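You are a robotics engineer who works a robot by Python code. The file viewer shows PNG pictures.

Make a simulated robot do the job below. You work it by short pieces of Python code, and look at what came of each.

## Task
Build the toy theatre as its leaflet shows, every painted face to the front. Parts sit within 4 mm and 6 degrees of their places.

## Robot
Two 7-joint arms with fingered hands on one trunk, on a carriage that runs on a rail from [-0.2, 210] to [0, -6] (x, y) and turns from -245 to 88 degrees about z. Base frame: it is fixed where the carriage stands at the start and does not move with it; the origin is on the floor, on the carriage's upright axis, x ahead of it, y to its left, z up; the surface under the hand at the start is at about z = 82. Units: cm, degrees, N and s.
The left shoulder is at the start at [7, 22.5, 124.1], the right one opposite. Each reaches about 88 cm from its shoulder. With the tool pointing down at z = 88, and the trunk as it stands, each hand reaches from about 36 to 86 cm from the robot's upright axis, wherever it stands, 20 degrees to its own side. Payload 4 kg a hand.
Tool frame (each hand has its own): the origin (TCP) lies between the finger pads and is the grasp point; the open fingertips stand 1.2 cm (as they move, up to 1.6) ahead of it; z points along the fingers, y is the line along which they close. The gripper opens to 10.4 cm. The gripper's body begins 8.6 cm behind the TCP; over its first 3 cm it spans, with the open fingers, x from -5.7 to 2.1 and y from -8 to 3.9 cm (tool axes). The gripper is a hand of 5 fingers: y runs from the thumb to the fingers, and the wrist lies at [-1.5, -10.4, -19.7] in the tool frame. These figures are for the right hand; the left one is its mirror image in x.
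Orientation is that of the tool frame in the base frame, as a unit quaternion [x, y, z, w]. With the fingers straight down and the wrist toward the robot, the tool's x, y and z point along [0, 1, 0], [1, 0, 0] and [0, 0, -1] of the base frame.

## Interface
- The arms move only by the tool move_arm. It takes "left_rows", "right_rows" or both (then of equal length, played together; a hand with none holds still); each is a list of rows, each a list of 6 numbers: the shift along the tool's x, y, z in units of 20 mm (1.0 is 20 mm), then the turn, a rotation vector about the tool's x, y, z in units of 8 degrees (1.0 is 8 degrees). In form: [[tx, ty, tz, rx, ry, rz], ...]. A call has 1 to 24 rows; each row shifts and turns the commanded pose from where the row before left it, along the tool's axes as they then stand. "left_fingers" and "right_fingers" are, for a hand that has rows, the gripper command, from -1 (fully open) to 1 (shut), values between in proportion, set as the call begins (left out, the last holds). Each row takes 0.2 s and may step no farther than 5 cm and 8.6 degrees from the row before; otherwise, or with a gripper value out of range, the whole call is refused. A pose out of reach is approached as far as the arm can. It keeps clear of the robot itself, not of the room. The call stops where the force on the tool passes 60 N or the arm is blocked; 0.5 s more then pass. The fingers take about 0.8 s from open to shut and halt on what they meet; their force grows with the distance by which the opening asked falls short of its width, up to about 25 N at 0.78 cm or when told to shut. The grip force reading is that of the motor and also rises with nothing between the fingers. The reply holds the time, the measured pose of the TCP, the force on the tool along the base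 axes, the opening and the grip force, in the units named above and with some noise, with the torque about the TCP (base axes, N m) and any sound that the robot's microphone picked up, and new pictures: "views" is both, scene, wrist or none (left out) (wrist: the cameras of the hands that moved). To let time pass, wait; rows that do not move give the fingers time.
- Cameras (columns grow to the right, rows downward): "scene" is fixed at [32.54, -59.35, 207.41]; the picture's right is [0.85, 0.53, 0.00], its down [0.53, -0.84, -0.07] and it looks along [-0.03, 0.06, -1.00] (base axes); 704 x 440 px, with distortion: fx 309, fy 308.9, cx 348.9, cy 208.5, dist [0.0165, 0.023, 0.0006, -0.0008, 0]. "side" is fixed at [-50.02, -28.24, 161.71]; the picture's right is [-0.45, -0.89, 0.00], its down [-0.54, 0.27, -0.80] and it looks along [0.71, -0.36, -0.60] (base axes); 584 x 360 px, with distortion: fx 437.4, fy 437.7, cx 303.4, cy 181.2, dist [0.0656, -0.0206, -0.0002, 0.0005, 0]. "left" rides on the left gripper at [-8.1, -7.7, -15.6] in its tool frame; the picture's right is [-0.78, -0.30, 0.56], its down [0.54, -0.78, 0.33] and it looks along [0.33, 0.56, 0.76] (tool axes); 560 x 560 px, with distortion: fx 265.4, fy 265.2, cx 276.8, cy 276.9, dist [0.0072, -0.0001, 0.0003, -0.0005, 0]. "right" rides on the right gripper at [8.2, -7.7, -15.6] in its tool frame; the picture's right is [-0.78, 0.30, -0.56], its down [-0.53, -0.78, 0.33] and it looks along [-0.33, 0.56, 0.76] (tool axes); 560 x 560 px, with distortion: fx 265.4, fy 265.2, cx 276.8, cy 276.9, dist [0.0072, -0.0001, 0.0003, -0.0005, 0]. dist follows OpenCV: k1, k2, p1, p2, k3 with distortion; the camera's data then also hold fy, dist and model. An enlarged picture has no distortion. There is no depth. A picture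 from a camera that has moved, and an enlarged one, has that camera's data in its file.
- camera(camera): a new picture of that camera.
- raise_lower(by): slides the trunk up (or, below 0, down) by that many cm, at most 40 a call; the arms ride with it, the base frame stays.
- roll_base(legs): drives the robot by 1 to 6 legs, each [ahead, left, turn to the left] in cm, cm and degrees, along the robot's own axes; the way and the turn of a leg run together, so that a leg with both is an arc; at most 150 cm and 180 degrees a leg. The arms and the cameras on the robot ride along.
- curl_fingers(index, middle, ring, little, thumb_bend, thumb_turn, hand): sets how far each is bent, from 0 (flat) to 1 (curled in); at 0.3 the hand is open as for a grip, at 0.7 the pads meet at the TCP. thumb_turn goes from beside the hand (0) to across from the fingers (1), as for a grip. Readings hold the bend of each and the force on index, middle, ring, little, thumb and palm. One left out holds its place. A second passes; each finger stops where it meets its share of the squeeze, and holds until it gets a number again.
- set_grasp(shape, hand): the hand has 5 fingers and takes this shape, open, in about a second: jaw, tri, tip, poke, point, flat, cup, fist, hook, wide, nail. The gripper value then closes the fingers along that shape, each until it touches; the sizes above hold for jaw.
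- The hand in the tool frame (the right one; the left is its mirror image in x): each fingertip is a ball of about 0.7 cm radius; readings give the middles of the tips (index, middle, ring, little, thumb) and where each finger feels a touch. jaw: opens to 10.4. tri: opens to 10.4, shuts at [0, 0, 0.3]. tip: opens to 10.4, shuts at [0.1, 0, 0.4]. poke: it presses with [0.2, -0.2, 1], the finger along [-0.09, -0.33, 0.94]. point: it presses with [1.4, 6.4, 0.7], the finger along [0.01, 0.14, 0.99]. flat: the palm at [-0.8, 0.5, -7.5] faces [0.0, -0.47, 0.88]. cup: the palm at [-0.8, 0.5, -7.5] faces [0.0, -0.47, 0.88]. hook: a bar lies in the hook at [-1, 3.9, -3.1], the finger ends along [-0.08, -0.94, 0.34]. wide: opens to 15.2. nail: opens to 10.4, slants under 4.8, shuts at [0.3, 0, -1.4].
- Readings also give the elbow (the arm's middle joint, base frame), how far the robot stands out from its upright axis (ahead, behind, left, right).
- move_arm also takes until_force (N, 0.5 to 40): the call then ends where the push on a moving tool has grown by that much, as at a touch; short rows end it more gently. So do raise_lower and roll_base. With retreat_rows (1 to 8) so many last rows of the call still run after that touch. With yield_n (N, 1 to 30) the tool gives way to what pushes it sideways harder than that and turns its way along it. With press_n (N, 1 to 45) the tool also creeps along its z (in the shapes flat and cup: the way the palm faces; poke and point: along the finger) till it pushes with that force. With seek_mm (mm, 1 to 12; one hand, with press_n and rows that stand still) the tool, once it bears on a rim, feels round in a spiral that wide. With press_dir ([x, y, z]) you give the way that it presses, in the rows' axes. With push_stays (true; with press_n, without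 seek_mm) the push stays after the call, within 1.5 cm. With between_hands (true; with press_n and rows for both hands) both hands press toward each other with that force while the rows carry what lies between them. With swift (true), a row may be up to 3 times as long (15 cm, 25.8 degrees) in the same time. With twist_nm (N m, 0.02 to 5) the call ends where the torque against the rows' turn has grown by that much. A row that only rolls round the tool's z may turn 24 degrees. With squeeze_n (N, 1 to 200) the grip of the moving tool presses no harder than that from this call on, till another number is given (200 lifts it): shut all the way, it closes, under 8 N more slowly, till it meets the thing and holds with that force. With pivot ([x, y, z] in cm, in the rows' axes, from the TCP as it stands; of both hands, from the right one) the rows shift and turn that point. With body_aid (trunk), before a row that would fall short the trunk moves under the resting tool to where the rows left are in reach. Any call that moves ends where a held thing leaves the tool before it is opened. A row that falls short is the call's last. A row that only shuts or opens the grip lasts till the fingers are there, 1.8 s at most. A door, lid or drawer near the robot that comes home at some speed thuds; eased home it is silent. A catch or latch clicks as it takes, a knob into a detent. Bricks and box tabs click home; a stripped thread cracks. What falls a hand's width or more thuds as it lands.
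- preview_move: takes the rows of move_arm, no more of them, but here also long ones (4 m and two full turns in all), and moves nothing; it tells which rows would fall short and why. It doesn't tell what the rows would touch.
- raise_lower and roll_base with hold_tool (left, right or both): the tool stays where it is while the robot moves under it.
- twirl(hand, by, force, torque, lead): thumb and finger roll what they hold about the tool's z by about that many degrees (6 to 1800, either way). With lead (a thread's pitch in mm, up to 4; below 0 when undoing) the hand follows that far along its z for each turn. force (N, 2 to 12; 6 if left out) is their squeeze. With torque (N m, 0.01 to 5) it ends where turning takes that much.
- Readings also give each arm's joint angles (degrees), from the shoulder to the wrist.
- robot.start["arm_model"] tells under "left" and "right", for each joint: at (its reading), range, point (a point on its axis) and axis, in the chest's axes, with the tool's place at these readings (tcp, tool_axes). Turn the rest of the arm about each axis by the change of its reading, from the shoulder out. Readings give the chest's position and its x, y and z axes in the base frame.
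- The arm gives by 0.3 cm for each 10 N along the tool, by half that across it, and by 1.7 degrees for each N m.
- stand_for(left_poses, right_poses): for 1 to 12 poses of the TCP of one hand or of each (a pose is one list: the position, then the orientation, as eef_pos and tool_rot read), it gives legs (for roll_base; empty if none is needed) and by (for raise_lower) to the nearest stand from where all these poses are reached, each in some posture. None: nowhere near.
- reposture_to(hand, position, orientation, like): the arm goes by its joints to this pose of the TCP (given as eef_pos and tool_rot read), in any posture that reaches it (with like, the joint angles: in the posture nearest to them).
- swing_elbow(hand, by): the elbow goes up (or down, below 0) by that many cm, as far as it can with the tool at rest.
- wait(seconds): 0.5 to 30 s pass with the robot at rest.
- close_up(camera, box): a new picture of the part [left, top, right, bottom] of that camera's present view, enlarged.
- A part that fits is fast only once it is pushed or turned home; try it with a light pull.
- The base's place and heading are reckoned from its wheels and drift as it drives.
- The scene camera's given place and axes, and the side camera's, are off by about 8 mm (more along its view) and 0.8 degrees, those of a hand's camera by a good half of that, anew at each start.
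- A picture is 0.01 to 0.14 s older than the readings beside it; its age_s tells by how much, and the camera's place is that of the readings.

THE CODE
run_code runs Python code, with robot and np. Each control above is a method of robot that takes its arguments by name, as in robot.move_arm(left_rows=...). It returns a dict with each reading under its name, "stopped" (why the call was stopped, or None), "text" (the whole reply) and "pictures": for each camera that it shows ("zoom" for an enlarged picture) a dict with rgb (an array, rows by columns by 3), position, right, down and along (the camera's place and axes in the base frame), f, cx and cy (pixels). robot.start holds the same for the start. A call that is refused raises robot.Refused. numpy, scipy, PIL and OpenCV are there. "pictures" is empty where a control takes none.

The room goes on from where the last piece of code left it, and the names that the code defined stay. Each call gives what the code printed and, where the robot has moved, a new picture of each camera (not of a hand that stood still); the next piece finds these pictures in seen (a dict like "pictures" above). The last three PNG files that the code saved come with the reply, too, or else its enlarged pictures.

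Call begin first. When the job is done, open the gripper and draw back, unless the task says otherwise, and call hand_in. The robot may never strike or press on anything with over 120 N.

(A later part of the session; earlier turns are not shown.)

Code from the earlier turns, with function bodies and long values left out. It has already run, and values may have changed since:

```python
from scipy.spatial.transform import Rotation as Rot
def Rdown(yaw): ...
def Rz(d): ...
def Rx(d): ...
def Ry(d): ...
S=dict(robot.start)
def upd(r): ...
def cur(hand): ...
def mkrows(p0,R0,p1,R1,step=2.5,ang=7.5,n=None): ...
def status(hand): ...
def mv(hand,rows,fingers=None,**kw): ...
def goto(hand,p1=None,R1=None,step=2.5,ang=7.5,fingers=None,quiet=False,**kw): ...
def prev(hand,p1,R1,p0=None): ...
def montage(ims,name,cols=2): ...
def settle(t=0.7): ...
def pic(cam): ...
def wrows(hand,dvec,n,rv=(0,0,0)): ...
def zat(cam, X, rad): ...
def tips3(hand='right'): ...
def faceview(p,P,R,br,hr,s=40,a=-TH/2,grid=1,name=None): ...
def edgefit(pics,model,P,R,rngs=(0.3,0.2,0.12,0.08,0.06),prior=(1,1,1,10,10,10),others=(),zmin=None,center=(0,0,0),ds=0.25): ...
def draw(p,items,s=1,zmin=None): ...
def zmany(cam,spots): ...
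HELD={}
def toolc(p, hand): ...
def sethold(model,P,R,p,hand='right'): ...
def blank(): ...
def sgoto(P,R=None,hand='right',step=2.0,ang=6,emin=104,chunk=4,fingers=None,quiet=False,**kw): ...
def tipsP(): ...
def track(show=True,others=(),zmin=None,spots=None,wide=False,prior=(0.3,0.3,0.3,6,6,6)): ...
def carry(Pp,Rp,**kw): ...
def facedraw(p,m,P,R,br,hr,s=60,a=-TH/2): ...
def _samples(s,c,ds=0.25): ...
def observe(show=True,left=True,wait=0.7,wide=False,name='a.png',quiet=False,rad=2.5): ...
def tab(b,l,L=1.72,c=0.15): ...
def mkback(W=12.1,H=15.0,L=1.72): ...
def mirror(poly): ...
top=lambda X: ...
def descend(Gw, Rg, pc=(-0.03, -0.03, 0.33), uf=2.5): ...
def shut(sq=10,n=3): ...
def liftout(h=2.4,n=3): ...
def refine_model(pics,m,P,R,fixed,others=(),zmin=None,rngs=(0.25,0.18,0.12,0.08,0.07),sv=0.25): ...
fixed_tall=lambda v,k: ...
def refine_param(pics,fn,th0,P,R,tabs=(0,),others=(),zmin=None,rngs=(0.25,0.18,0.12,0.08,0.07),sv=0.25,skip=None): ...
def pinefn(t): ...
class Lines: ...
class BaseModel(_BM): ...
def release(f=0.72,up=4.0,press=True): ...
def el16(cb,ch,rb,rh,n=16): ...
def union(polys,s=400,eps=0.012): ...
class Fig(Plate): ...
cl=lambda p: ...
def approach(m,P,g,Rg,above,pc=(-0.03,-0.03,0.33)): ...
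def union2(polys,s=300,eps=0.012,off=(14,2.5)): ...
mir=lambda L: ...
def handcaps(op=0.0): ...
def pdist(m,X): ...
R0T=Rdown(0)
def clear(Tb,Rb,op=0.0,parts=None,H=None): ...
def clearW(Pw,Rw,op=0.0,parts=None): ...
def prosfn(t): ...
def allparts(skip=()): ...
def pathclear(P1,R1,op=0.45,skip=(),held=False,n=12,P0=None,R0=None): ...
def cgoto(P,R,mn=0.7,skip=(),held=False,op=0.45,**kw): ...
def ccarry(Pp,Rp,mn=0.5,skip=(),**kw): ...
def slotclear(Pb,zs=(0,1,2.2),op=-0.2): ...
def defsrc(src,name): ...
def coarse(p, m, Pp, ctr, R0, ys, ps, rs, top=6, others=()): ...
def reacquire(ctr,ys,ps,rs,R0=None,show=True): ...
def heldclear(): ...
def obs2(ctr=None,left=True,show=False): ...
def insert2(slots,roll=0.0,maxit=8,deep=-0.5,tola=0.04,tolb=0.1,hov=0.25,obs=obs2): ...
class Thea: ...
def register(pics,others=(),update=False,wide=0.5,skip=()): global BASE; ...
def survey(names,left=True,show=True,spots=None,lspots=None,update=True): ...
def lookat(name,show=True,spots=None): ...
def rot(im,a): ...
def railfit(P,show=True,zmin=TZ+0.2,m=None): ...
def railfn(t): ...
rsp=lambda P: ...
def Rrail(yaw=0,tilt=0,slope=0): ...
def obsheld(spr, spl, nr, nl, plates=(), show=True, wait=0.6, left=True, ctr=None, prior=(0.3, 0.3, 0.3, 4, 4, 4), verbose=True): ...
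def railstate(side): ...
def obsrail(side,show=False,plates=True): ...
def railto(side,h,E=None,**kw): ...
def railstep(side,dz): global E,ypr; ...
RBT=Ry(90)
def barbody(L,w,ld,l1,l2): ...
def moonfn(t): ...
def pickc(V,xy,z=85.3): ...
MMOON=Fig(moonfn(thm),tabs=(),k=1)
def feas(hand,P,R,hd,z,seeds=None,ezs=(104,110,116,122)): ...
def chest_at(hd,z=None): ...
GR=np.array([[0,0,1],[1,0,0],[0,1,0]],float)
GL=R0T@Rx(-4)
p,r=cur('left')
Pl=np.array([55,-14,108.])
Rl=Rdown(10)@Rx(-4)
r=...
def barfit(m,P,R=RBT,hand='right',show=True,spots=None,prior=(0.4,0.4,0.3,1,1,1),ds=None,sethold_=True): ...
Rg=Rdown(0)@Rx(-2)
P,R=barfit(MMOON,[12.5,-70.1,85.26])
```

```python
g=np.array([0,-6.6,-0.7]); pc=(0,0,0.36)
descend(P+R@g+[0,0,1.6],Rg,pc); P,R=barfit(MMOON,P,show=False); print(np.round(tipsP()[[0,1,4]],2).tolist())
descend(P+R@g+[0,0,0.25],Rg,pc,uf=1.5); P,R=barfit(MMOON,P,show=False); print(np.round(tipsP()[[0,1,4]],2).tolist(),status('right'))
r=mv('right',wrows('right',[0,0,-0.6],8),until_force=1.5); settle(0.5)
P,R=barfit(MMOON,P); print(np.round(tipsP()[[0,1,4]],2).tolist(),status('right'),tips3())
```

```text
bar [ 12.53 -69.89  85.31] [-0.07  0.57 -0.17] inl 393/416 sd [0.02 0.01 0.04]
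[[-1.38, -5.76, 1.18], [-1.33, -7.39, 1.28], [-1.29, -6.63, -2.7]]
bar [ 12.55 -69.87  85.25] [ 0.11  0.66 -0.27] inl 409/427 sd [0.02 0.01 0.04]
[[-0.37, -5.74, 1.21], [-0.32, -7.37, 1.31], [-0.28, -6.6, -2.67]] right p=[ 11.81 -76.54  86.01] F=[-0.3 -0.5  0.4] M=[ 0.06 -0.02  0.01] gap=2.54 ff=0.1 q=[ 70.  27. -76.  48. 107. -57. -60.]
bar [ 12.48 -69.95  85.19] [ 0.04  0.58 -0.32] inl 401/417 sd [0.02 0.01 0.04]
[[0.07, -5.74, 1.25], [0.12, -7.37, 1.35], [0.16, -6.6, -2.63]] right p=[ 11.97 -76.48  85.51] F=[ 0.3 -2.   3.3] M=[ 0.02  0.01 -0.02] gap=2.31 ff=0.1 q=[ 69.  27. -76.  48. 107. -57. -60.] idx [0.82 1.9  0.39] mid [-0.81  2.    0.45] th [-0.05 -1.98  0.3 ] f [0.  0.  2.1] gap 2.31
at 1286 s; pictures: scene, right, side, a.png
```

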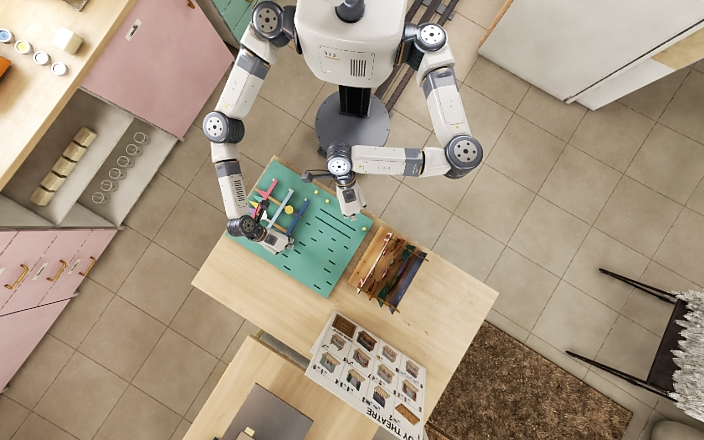

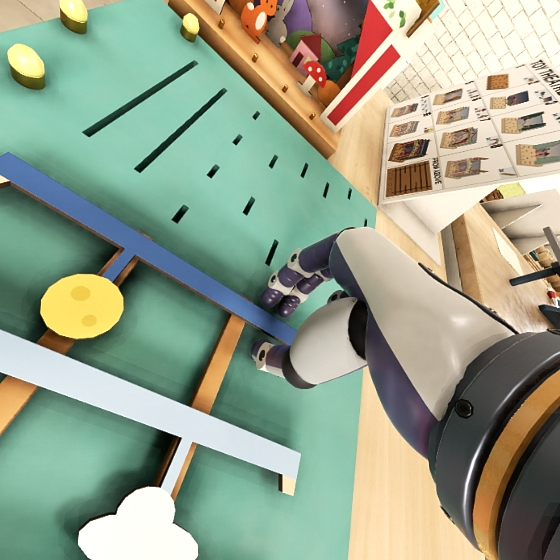

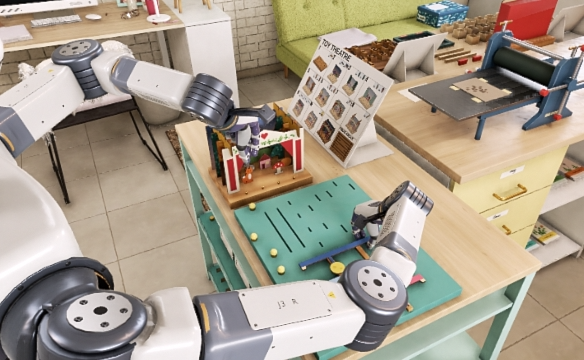

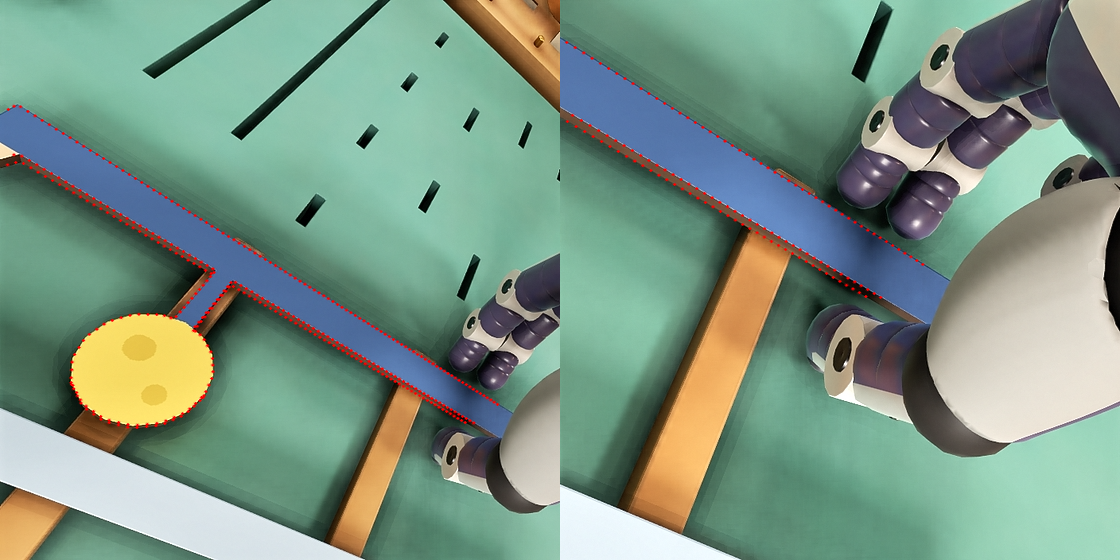

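```python
mv('right',wrows('right',[0,0,0.2],2)); settle(0.5); P,R=barfit(MMOON,P,show=False); print(np.round(tipsP()[[0,1,4]],2).tolist(),status('right'))
mv('right',[[0]*6]*6,fingers=1.0,squeeze_n=7)
for i in range(4): settle(0.5)
print(tips3(),status('right'))
P,R=barfit(MMOON,P,show=False,prior=(0.4,0.4,0.3,4,4,4)); print(np.round(tipsP()[[0,1,4]],2).tolist())
r=mv('right',wrows('right',[0,0,1.0],5),until_force=5); settle(0.6); print(tips3(),status('right'))
bsp=lambda P,R:[(P+R@[0,5,-2.5],7.5),(P+R@[0,-5,-1.5],6.5)]
Pt,Rt=toolc(pic('right'),'right'); P,R=track(spots=bsp(Pt+Rt@HELD['t'],Rt@HELD['R'])); print(Rot.from_matrix(RBT.T@R).as_euler('ZYX',degrees=True),np.round(tipsP()[[0,1,4]],2).tolist())
```

```text
bar [ 12.49 -69.96  85.2 ] [-0.01  0.54 -0.3 ] inl 401/419 sd [0.02 0.01 0.04]
[[0.07, -5.72, 1.26], [0.12, -7.35, 1.36], [0.16, -6.49, -2.65]] right p=[ 11.89 -76.52  85.68] F=[0.4 0.3 0.5] M=[0.02 0.04 0.01] gap=2.41 ff=0.0 q=[ 69.  27. -76.  48. 107. -57. -60.]
idx [0.84 1.17 0.45] mid [-0.93  1.08  0.45] th [ 0.1  -1.17  0.27] f [3.4 4.  7. ] gap 0.97 right p=[ 11.88 -76.53  85.71] F=[ 0.7 -0.7  0. ] M=[-0.04  0.01  0.  ] gap=0.97 ff=6.9 q=[ 69.  27. -76.  48. 107. -57. -60.]
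bar [ 12.7  -70.01  85.23] [-0.25  1.17  2.09] inl 358/377 sd [0.02 0.01 0.04]
[[0.19, -5.64, 0.55], [0.2, -7.42, 0.53], [0.14, -6.47, -1.77]]
idx [0.75 1.19 0.41] mid [-0.78  1.08  0.49] th [ 0.03 -1.41  0.31] f [2.8 4.7 7.4] gap 0.99 right p=[ 11.84 -76.62  86.56] F=[ 0.5  0.1 -0.2] M=[ 0.   -0.01  0.02] gap=0.99 ff=7.2 q=[ 70.  28. -76.  49. 107. -57. -59.]
part [ 12.59 -69.94  86.39] ypr(tray) [ 19.69  88.39 -69.29] inl 379/402
[-1.52 -0.54  1.03] [[0.25, -5.73, 0.62], [0.37, -7.26, 0.55], [0.24, -6.5, -1.96]]
at 1293 s; pictures: scene, right, side, a.png
```

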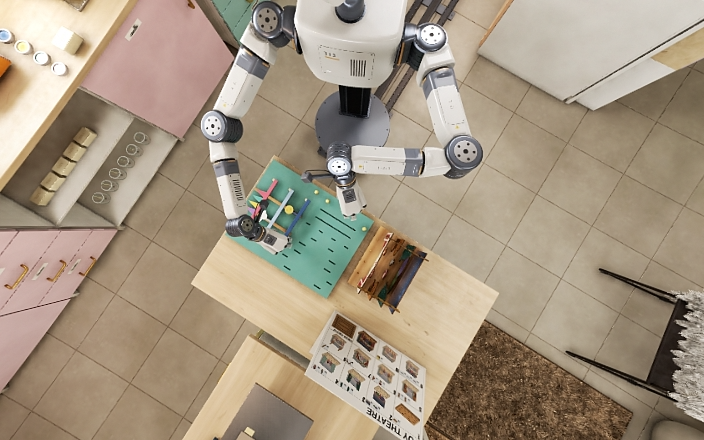

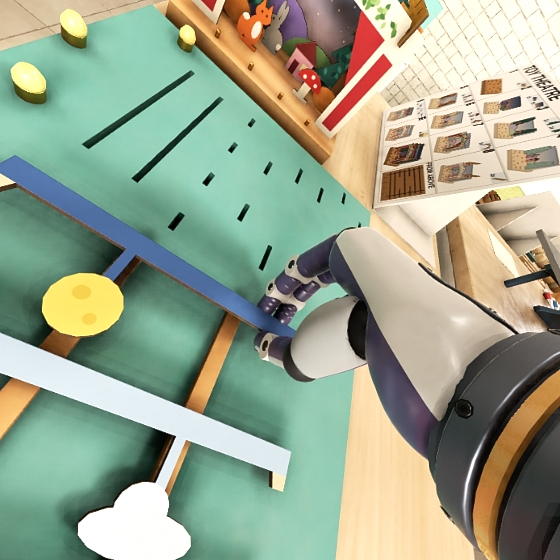

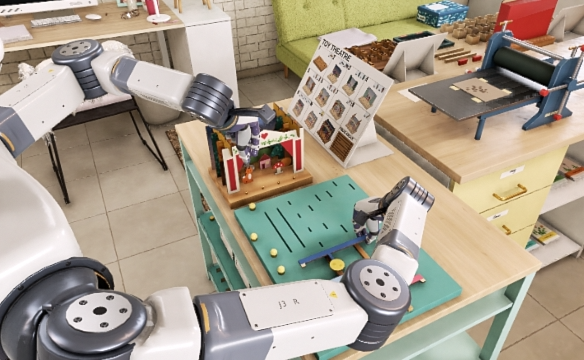

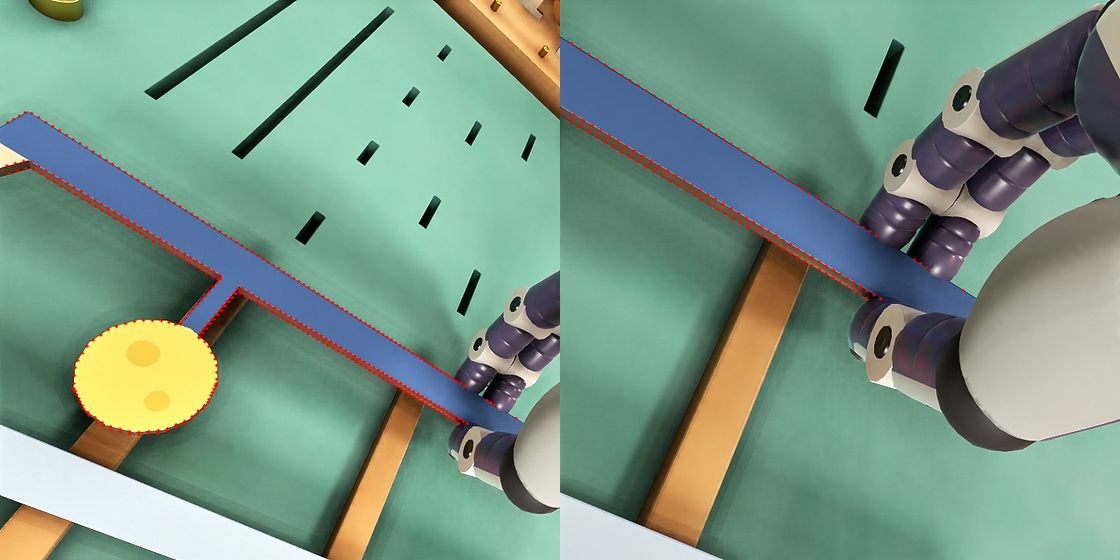

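```python
def Rbar(psi,tau): return Rz(psi)@Ry(tau)
def barangles(R): return Rot.from_matrix(R).as_euler('ZYX',degrees=True)
def trackbar(show=False,wide=False):
    hand=HELD['hand']; Pt,Rt=toolc(pic(hand),hand); m=HELD['model']; P=Pt+Rt@HELD['t']; R=Rt@HELD['R']
    pr=zmany(hand,bsp(P,R)); ctr=R.T@(Pt-P); best=None
    starts=[np.zeros(3)]+[s*np.eye(3)[i]*k for k in (2,5,10) for i in range(3) for s in (1,-1)]
    for v in starts:
        R1=R@Rot.from_rotvec(np.radians(v)).as_matrix(); o=edgefit(pr,m,P+R@ctr-R1@ctr,R1,rngs=(0.4,0.25,0.15,0.1,0.07),prior=(0.3,0.3,0.3,6,6,6),center=ctr)
        if best is None or o[2]['inl']>best[2]['inl']: best=o
        if best[2]['inl']>0.85*best[2]['ntot']: break
    P,R,info=best; sethold(m,P,R,pr[0],hand); HELD['info']=info; HELD['pics']=pr
    G=GR if hand=='right' else R0T
    print('bar',P,barangles(R),'inl %d/%d'%(info['inl'],info['ntot']),'grip turn',np.round(np.degrees(Rot.from_matrix(HELD['R'].T@G.T).as_rotvec()),1),'tips',np.round(tipsP()[[0,1,4]],2).tolist(),np.array(S[hand+'_finger forces'])[[0,1,4]])
    if show: montage([draw(p,[(m,P,R,(255,0,0))]) for p in pr],'a.png')
    return P,R
mv('right',wrows('right',[0,0,4],6),until_force=5); settle(0.5); P,R=trackbar()
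Rt=Rbar(-40,30)@HELD['R'].T; print(prev('right',np.array([20,-66,98])-Rt@HELD['t'],Rt).split('\n')[0])
carry([15,-69,94],Rbar(-12,70),step=1.5,ang=4,emin=103); settle(0.5); P,R=trackbar()
carry([20,-66,98],Rbar(-40,30),step=1.5,ang=4,emin=103); settle(0.5); P,R=trackbar(True)
```

```text
bar [ 12.65 -70.01  90.1 ] [-75.25  87.16 -73.41] inl 387/391 grip turn [-1.9 -1.3  2.8] tips [[0.15, -5.58, 0.66], [0.42, -7.28, 0.56], [0.25, -6.56, -1.96]] [2.6 4.4 7. ]
every row is in reach
right p=[ 12.98 -75.4   93.71] F=[-0.6 -0.7  0.9] M=[-0.01 -0.01 -0.03] gap=0.97 ff=7.1 q=[ 65.  39. -68.  69. 113. -43. -50.] elbow [-26.9, -52.05, 110.61] err 0.24 0.4
bar [ 14.98 -69.18  93.75] [-16.98  69.85  -3.88] inl 395/395 grip turn [-2.5 -1.   4.5] tips [[0.17, -5.56, 0.55], [0.35, -7.3, 0.51], [0.27, -6.54, -1.94]] [3.1 3.9 7.1]
elbow low [-32.39, -45.56, 101.9]
 -> [-32.69, -48.48, 106.99]
right p=[ 15.45 -70.9   97.75] F=[ 0.  -0.4 -0.5] M=[-0.01  0.02 -0.03] gap=0.84 ff=6.9 q=[ 54.  48. -80.  97. 104.  28. -38.] elbow [-32.69, -48.48, 106.99] err 0.19 0.4
bar [ 19.88 -65.99  97.93] [-38.32  31.56  -1.53] inl 386/390 grip turn [-0.3 -2.4  3.1] tips [[0.11, -5.54, 0.55], [0.27, -7.42, 0.63], [0.27, -6.51, -2.0]] [3.  3.9 7.2]
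at 1304 s; pictures: scene, right, side, a.png
```

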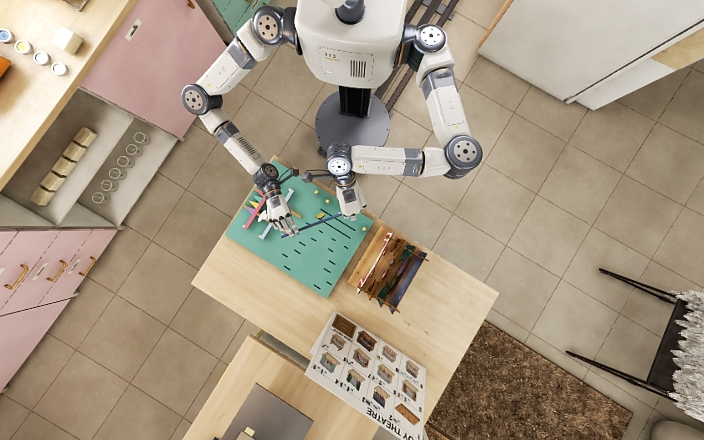

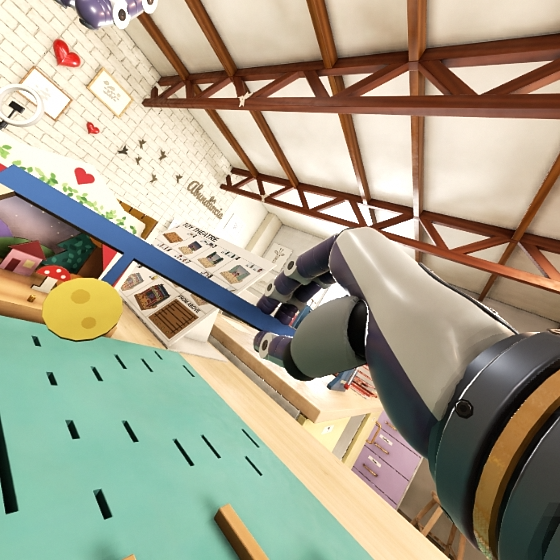

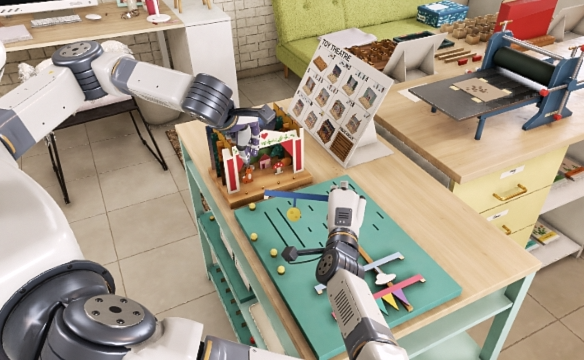

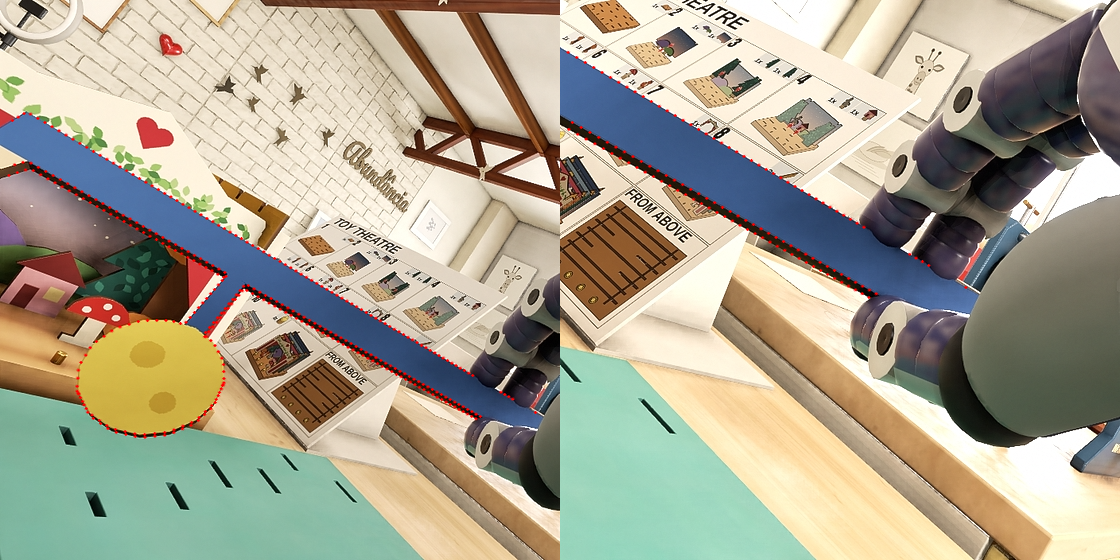

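```python
HIDE=['right','left']
HB=dict(HELD)   # the right hand's hold
P,R=HB['P'],HB['Rw']; gL=np.array([0,1.5,-0.72]); pcl=np.array([0.03,-0.03,0.33])
Rl=R@GL; Pl=P+R@(gL+[0,0,4.5])-Rl@pcl
print(prev('left',Pl,Rl).split('\n')[0]); print(prev('left',P+R@gL-Rl@pcl,Rl).split('\n')[0])
goto('left',Pl,Rl,step=1.5,ang=4,fingers=0.68); settle(0.7); print(S['left_elbow'])
def seebar_left(m,P,R,show=True,prior=(0.5,0.5,0.5,1,1,1)):
    pl=zmany('left',[(P+R@[0,-4,-1.5],8),(P+R@[0,3,-3],6)]); best=None
    for d in ([0,0,0],[.25,0,0],[-.25,0,0],[0,.3,0],[0,-.3,0],[.5,0,0],[-.5,0,0],[.25,.3,0],[.25,-.3,0],[-.25,.3,0],[-.25,-.3,0]):
        o=edgefit(pl,m,P+R@d,R,rngs=(0.25,0.15,0.1,0.07),prior=prior)
        if best is None or o[2]['inl']>best[2]['inl']: best=o
        if best[2]['inl']>0.85*best[2]['ntot']: break
    P1,R1,info=best; sethold(m,P1,R1,pl[0],'left'); HELD['info']=info
    print('left sees',P1,'diff',R.T@(P1-P),np.degrees(Rot.from_matrix(R.T@R1).as_rotvec()),'inl %d/%d'%(info['inl'],info['ntot']),'tips',np.round(tipsP()[[0,1,4]],2).tolist())
    if show: montage([draw(p,[(m,P1,R1,(255,0,0))]) for p in pl],'a.png')
    return P1,R1
def seebar_right():
    global HB
    HELD.update(HB); P,R=trackbar(); HB=dict(HELD); return P,R
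P,R=seebar_right(); P1,R1=seebar_left(MMOON,P,R)
```

```text
every row is in reach
every row is in reach
left p=[ 22.41 -66.17 101.3 ] F=[ 0.5 -0.2 -1.1] M=[ 0.    0.02 -0.02] gap=1.61 ff=0.0 q=[ 88.   3. -80.  54.  74. -94.  79.] err 0.18 cm 0.2 deg
[36.22, -34.9, 120.12]
bar [ 19.91 -65.95  97.95] [-38.07  31.36  -1.23] inl 384/389 grip turn [-0.5 -2.2  3. ] tips [[0.11, -5.58, 0.56], [0.22, -7.27, 0.55], [0.21, -6.46, -1.96]] [3.5 3.6 7.1]
left sees [ 19.89 -65.73  98.24] diff [-0.28  0.15  0.17] [0.08 0.05 0.31] inl 354/374 tips [[1.75, 0.53, 3.54], [1.8, 2.24, 3.57], [-1.47, 1.44, 3.44]]
at 1307 s; pictures: scene, left, side, a.png
```

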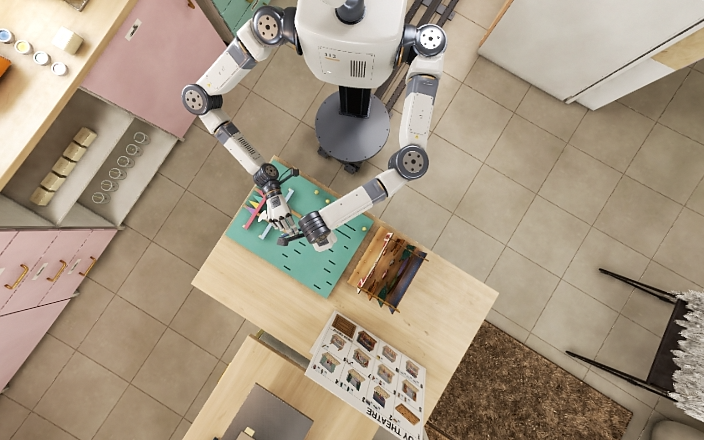

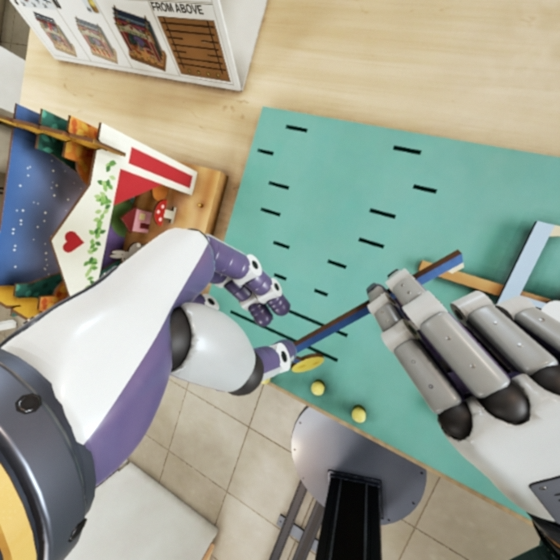

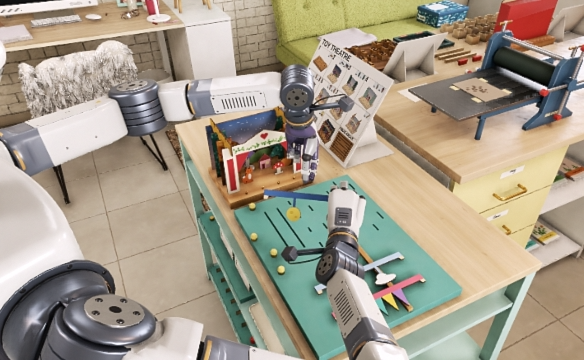

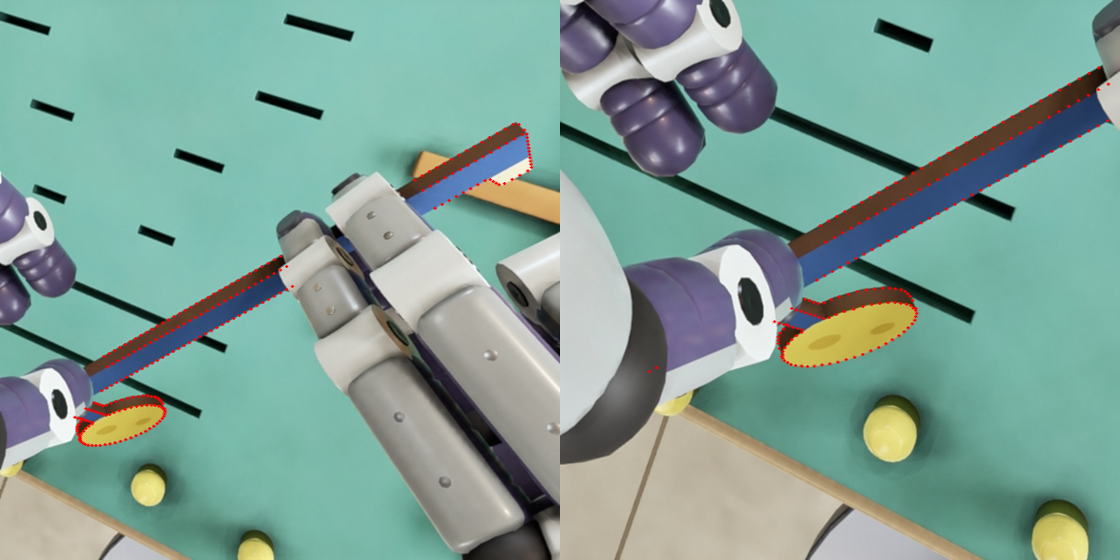

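```python
def ldescend(P,R,g):
    Rl=R@GL; rows=mkrows(HELD['Pt'],HELD['Rt'],P+R@g-Rl@pcl,Rl,0.35,2); r=mv('left',rows,until_force=2); settle(0.6); return r
ldescend(P1,R1,gL+[0,0,1.9])
P,R=seebar_right(); P1,R1=seebar_left(MMOON,P+(P1-P)*0.8,R,show=False)
ldescend(P1,R1,gL)
P,R=seebar_right(); P1,R1=seebar_left(MMOON,P+(P1-P)*0.8,R,show=False)
z=zat('right',P+R@[0,1.5,-0.5],4); zl=zat('left',P1+R1@[0,1.5,-0.5],4)
montage([faceview(z,P,R,(-3,6),(-4,4),s=65,a=-1.4),draw(zl,[(MMOON,P1,R1,(255,0,0))])],'a.png')
```

```text
bar [ 19.9  -65.95  97.95] [-38.12  31.29  -1.23] inl 385/389 grip turn [-0.5 -2.1  3. ] tips [[0.12, -5.58, 0.56], [0.23, -7.27, 0.56], [0.22, -6.46, -1.95]] [3.5 3.7 7.1]
left sees [ 19.92 -65.94  98.2 ] diff [ 0.1  -0.12  0.08] [-0.19  0.08  0.2 ] inl 271/282 tips [[1.66, 0.5, 1.3], [1.69, 2.21, 1.34], [-1.57, 1.38, 1.2]]
bar [ 19.72 -65.78  97.94] [-35.84  32.15  -1.4 ] inl 361/368 grip turn [ 0.8 -3.   1. ] tips [[0.13, -5.62, 0.57], [0.37, -7.31, 0.55], [0.32, -6.49, -1.99]] [3.7 3.  6.9]
left sees [ 19.7  -65.68  98.2 ] diff [-0.27  0.09 -0.1 ] [-0.35  0.05  0.21] inl 259/269 tips [[1.74, 0.6, -0.56], [1.81, 2.3, -0.47], [-1.47, 1.57, -0.67]]
at 1312 s; pictures: scene, left, side, a.png
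```

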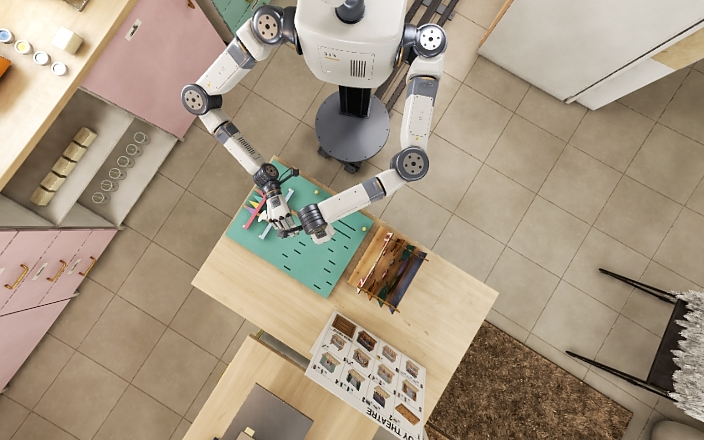

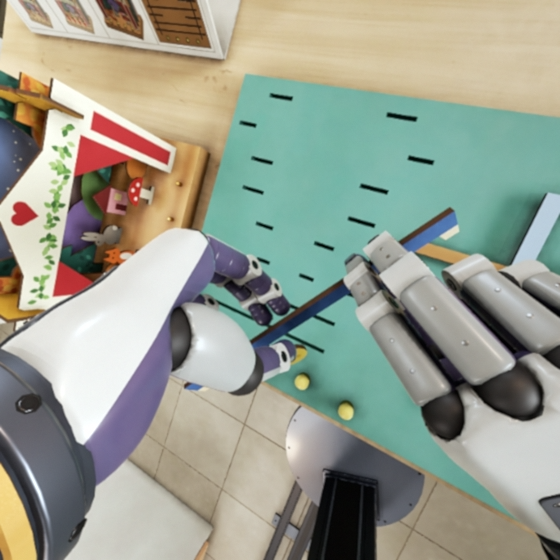

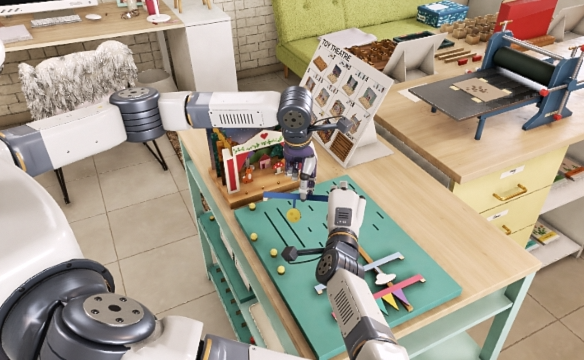

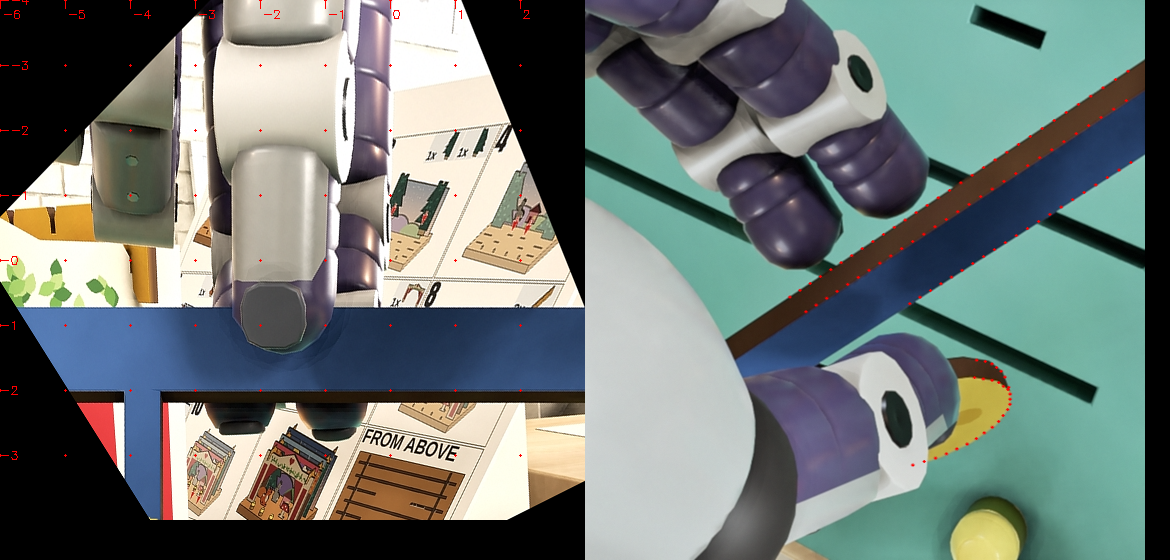

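```python
import inspect
P,R=seebar_right()
P1,R1=seebar_left(MMOON,P,R)
gL=np.array([0,1.5,-0.72])
ldescend(P1,R1,gL)
P,R=seebar_right()
P1,R1=seebar_left(MMOON,P,R)
print(status('left')); print(status('right'))
```

```text
bar [ 19.72 -65.77  97.94] [-35.81  32.19  -1.39] inl 361/366 grip turn [ 0.8 -3.   1. ] tips [[0.13, -5.62, 0.57], [0.37, -7.32, 0.55], [0.32, -6.49, -1.99]] [3.7 3.  6.9]
left sees [ 19.7  -65.68  98.19] diff [-0.2   0.06  0.17] [-0.28  0.04  0.22] inl 258/268 tips [[1.74, 0.6, -0.55], [1.81, 2.31, -0.46], [-1.47, 1.57, -0.67]]
bar [ 19.9  -65.96  97.95] [-38.14  31.36  -1.15] inl 370/373 grip turn [-0.6 -2.2  3. ] tips [[0.11, -5.57, 0.57], [0.24, -7.45, 0.55], [0.17, -6.59, -1.94]] [3.5 3.6 7. ]
left sees [ 19.84 -65.91  98.2 ] diff [-0.2   0.    0.17] [-0.56 -0.27 -0.1 ] inl 251/262 tips [[1.37, 0.73, -0.94], [1.33, 2.44, -0.93], [-1.9, 1.48, -0.99]]
left p=[ 20.34 -64.32  97.71] F=[-0.2 -0.7  0.5] M=[ 0.    0.02 -0.01] gap=1.61 ff=0.0 q=[ 85.   4. -82.  60.  74. -92.  87.]
right p=[ 15.47 -70.89  97.73] F=[-0.9 -0.2 -0.4] M=[0.04 0.   0.02] gap=0.81 ff=6.6 q=[ 54.  48. -81.  97. 104.  28. -38.]
at 1314 s; pictures: scene, side, a.png
```

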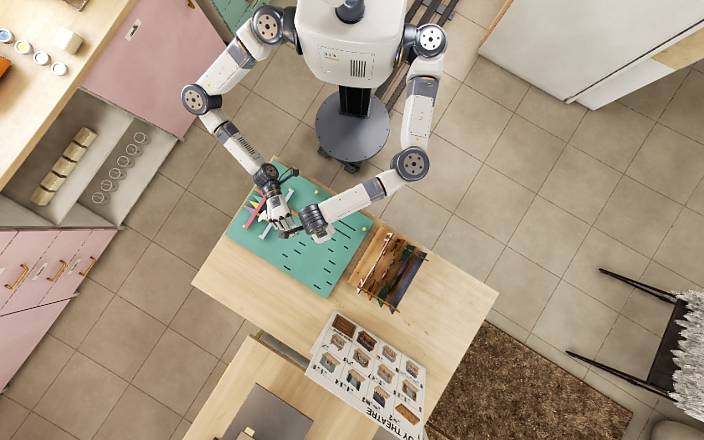

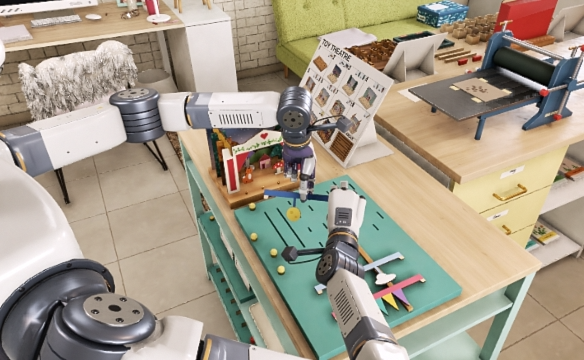

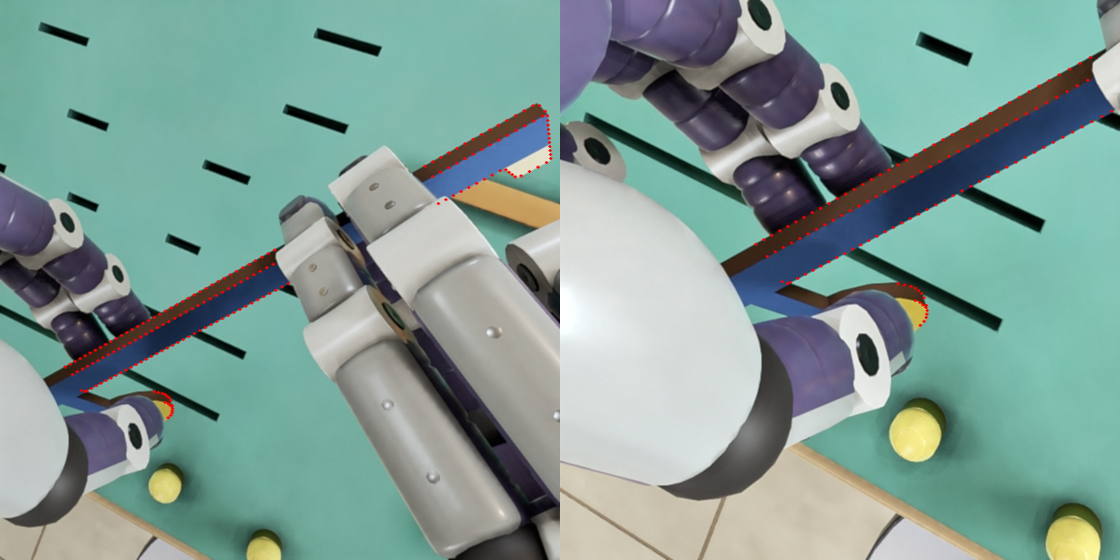

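```python
ldescend(P1,R1,gL)
P,R=seebar_right()
P1,R1=seebar_left(MMOON,P,R,show=False)
print(status('left')); print(status('right')); blank()
```

```text
bar [ 19.71 -65.8   97.94] [-35.81  32.13  -1.32] inl 365/368 grip turn [ 0.7 -2.9  1. ] tips [[0.12, -5.6, 0.58], [0.37, -7.34, 0.58], [0.24, -6.52, -2.01]] [3.4 3.  6.5]
left sees [ 19.73 -65.75  98.26] diff [-0.18  0.05  0.26] [-0.31 -0.01  0.17] inl 257/271 tips [[1.8, 0.6, -0.59], [1.89, 2.3, -0.52], [-1.39, 1.61, -0.72]]
left p=[ 20.56 -64.45  97.68] F=[ 0.3 -0.3  0.8] M=[-0.03 -0.02 -0.02] gap=1.61 ff=0.1 q=[ 85.   4. -83.  60.  73. -91.  85.]
right p=[ 15.47 -70.89  97.73] F=[-0.7  0.6 -0.2] M=[-0.02 -0.01  0.02] gap=0.77 ff=7.4 q=[ 54.  48. -81.  97. 104.  28. -38.]
at 1316 s; pictures: scene, side, a.png
```

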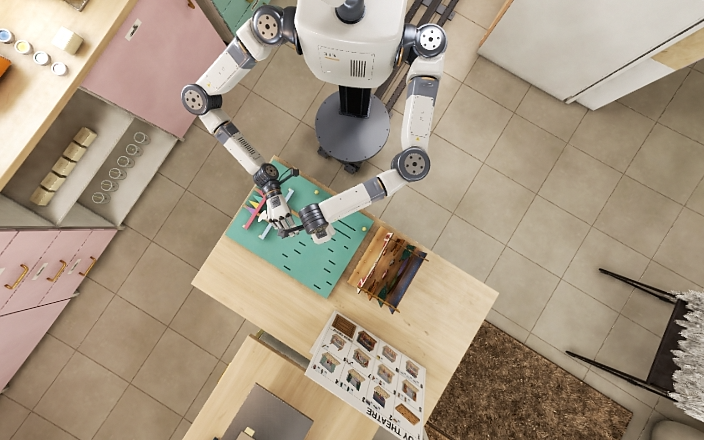

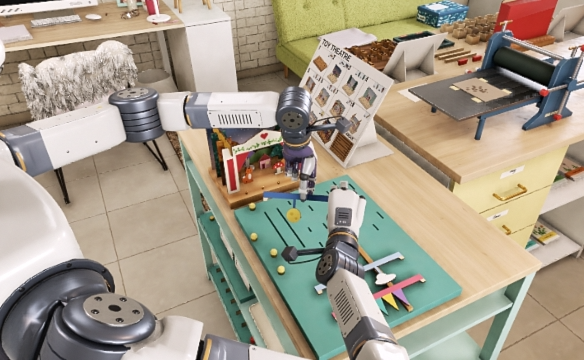

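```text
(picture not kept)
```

```python
mv('left',wrows('left',R1@np.array([-0.2,0,-0.12]),2)); settle(0.6)
P1,R1=seebar_left(MMOON,P1,R1,show=False)
mv('left',[[0]*6]*6,fingers=1.0,squeeze_n=10)
for i in range(3):
    settle(0.5); print(tips3('left'),'|',tips3('right'))
print(status('left')); print(status('right'))
P1,R1=seebar_left(MMOON,P1,R1)
```

```text
left sees [ 20.05 -66.01  97.95] diff [ 0.51 -0.02 -0.04] [ 0.9  -0.4  -1.61] inl 94/277 tips [[1.13, 0.59, -0.8], [1.18, 2.3, -0.75], [-2.09, 1.52, -0.92]]
idx [-0.93  0.53  0.49] mid [0.93 0.57 0.44] th [-0.03 -0.91  0.27] f [6.7 3.3 9.5] gap 0.00 | idx [0.95 1.12 0.36] mid [-0.85  1.11  0.47] th [ 0.1  -1.38  0.31] f [4.2 2.7 7. ] gap 0.78
idx [-0.93  0.53  0.49] mid [0.93 0.57 0.44] th [-0.03 -0.91  0.27] f [6.7 3.3 9.5] gap 0.00 | idx [0.95 1.12 0.36] mid [-0.85  1.11  0.47] th [ 0.1  -1.38  0.31] f [4.3 2.7 7.1] gap 0.78
idx [-0.93  0.53  0.49] mid [0.93 0.57 0.44] th [-0.03 -0.91  0.27] f [6.7 3.3 9.5] gap 0.00 | idx [0.95 1.12 0.36] mid [-0.85  1.11  0.47] th [ 0.1  -1.38  0.31] f [4.3 2.7 7. ] gap 0.78
left p=[ 20.27 -64.39  97.66] F=[ 0.  -0.7 -0.5] M=[ 0.01 -0.02  0.01] gap=0.00 ff=10.4 q=[ 85.   4. -83.  61.  73. -91.  85.]
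right p=[ 15.47 -70.87  97.74] F=[-0.1  0.4  0.7] M=[-0.01  0.04  0.03] gap=0.78 ff=7.2 q=[ 54.  48. -81.  97. 104.  28. -38.]
left sees [ 19.75 -65.65  97.79] diff [-0.31  0.11 -0.37] [-0.51 -0.15  0.7 ] inl 97/233 tips [[0.48, 0.4, -0.53], [0.56, 2.26, -0.46], [-0.95, 1.34, -0.41]]
at 1320 s; pictures: scene, left, side, a.png
```

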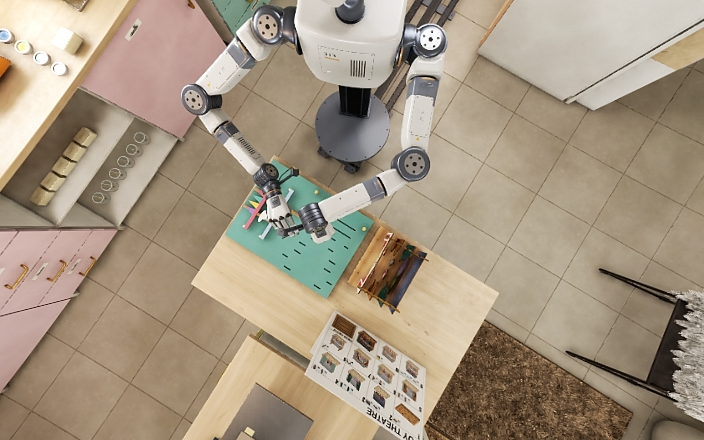

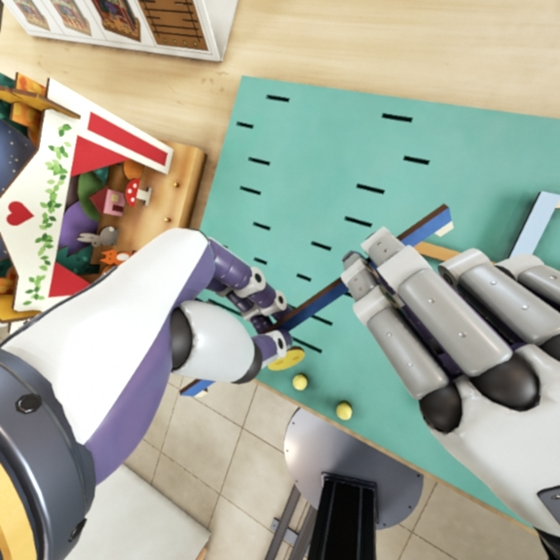

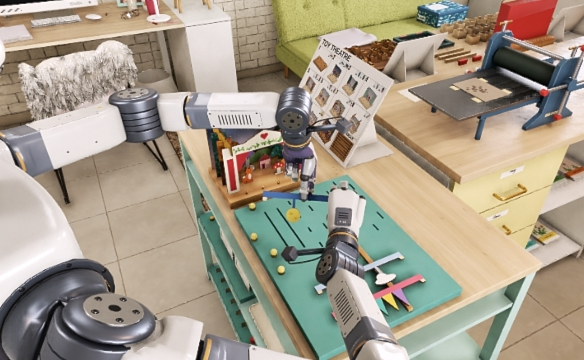

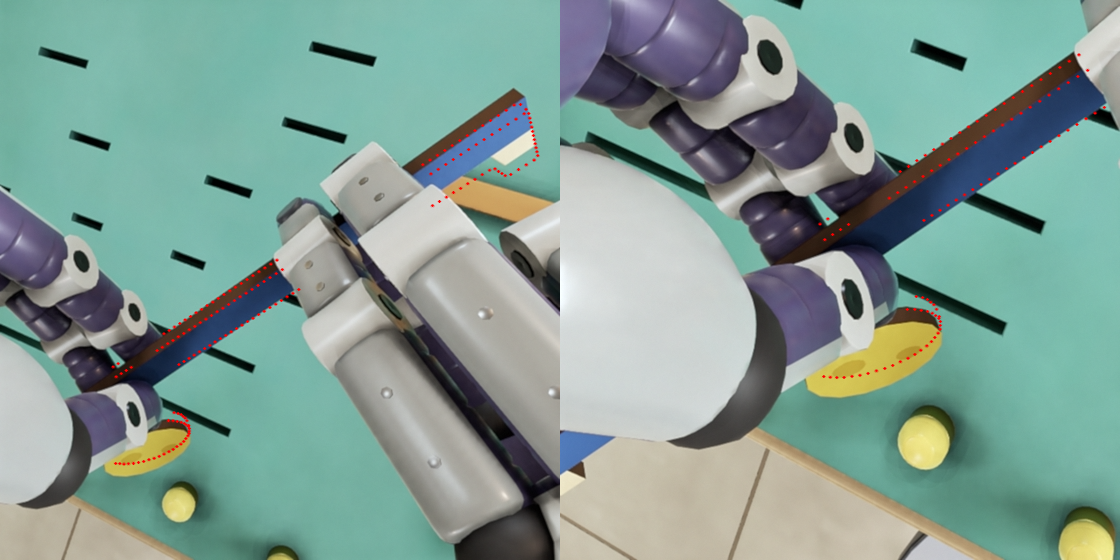

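```python
P,R=seebar_right()
P1,R1=seebar_left(MMOON,P,R)
print(tips3('left'))
```

```text
bar [ 19.6  -65.67  98.09] [-33.92  31.93   0.18] inl 344/347 grip turn [ 0.2 -2.7 -0.6] tips [[0.17, -5.63, 0.58], [0.27, -7.43, 0.57], [0.23, -6.47, -1.92]] [4.3 2.7 7. ]
left sees [ 19.62 -65.7   98.26] diff [-0.06 -0.01  0.16] [ 0.1  -0.05  0.44] inl 261/268 tips [[0.81, 0.48, -0.88], [0.99, 2.34, -0.82], [-0.57, 1.49, -0.77]]
idx [-0.93  0.53  0.49] mid [0.93 0.57 0.44] th [-0.03 -0.91  0.27] f [6.7 3.3 9.5] gap 0.00
at 1320 s; pictures: a.png
```

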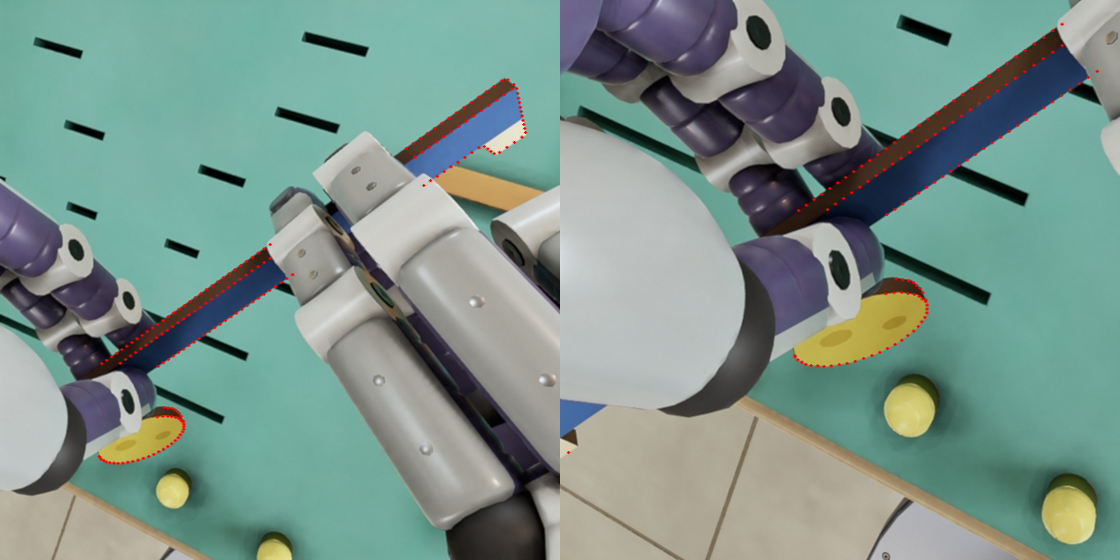

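```python
mv('right',[[0]*6]*5,fingers=0.55)
for i in range(3):
    settle(0.5); print(tips3('left'),'|',tips3('right'))
P,R=trackbar(show=True)
print(status('left')); print(status('right'))
```

```text
idx [-0.85  0.54  0.36] mid [0.89 0.57 0.37] th [-0.03 -0.91  0.27] f [5.4 4.3 9.7] gap 0.00 | idx [0.95 1.91 0.4 ] mid [-0.82  1.92  0.42] th [ 0.11 -2.05  0.4 ] f [0. 0. 0.] gap 2.58
idx [-0.85  0.54  0.36] mid [0.89 0.57 0.37] th [-0.03 -0.91  0.27] f [5.4 4.4 9.7] gap 0.00 | idx [0.95 1.91 0.4 ] mid [-0.82  1.92  0.42] th [ 0.11 -2.05  0.4 ] f [0.  0.  0.1] gap 2.58
idx [-0.81  0.55  0.4 ] mid [0.89 0.57 0.37] th [ 0.17 -0.95  0.26] f [5.5 3.8 9.3] gap 0.00 | idx [0.95 1.91 0.4 ] mid [-0.82  1.92  0.42] th [ 0.11 -2.05  0.4 ] f [0.1 0.  0. ] gap 2.58
bar [ 19.53 -65.62  98.53] [-41.64  32.7   -4.87] inl 232/268 grip turn [ 1.2 -5.7  2.6] tips [[1.01, 0.73, -0.92], [0.95, 2.43, -0.86], [-0.54, 1.64, -0.92]] [5.5 3.8 9.3]
left p=[ 20.27 -64.38  97.66] F=[ 0.   0.6 -0.5] M=[-0.01 -0.01 -0.03] gap=0.00 ff=9.8 q=[ 85.   4. -83.  61.  73. -91.  85.]
right p=[ 15.47 -70.89  97.73] F=[ 0.3 -0.6  0.1] M=[-0.03  0.03 -0.02] gap=2.58 ff=0.0 q=[ 54.  48. -81.  97. 104.  28. -38.]
at 1324 s; pictures: scene, right, side, a.png
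```

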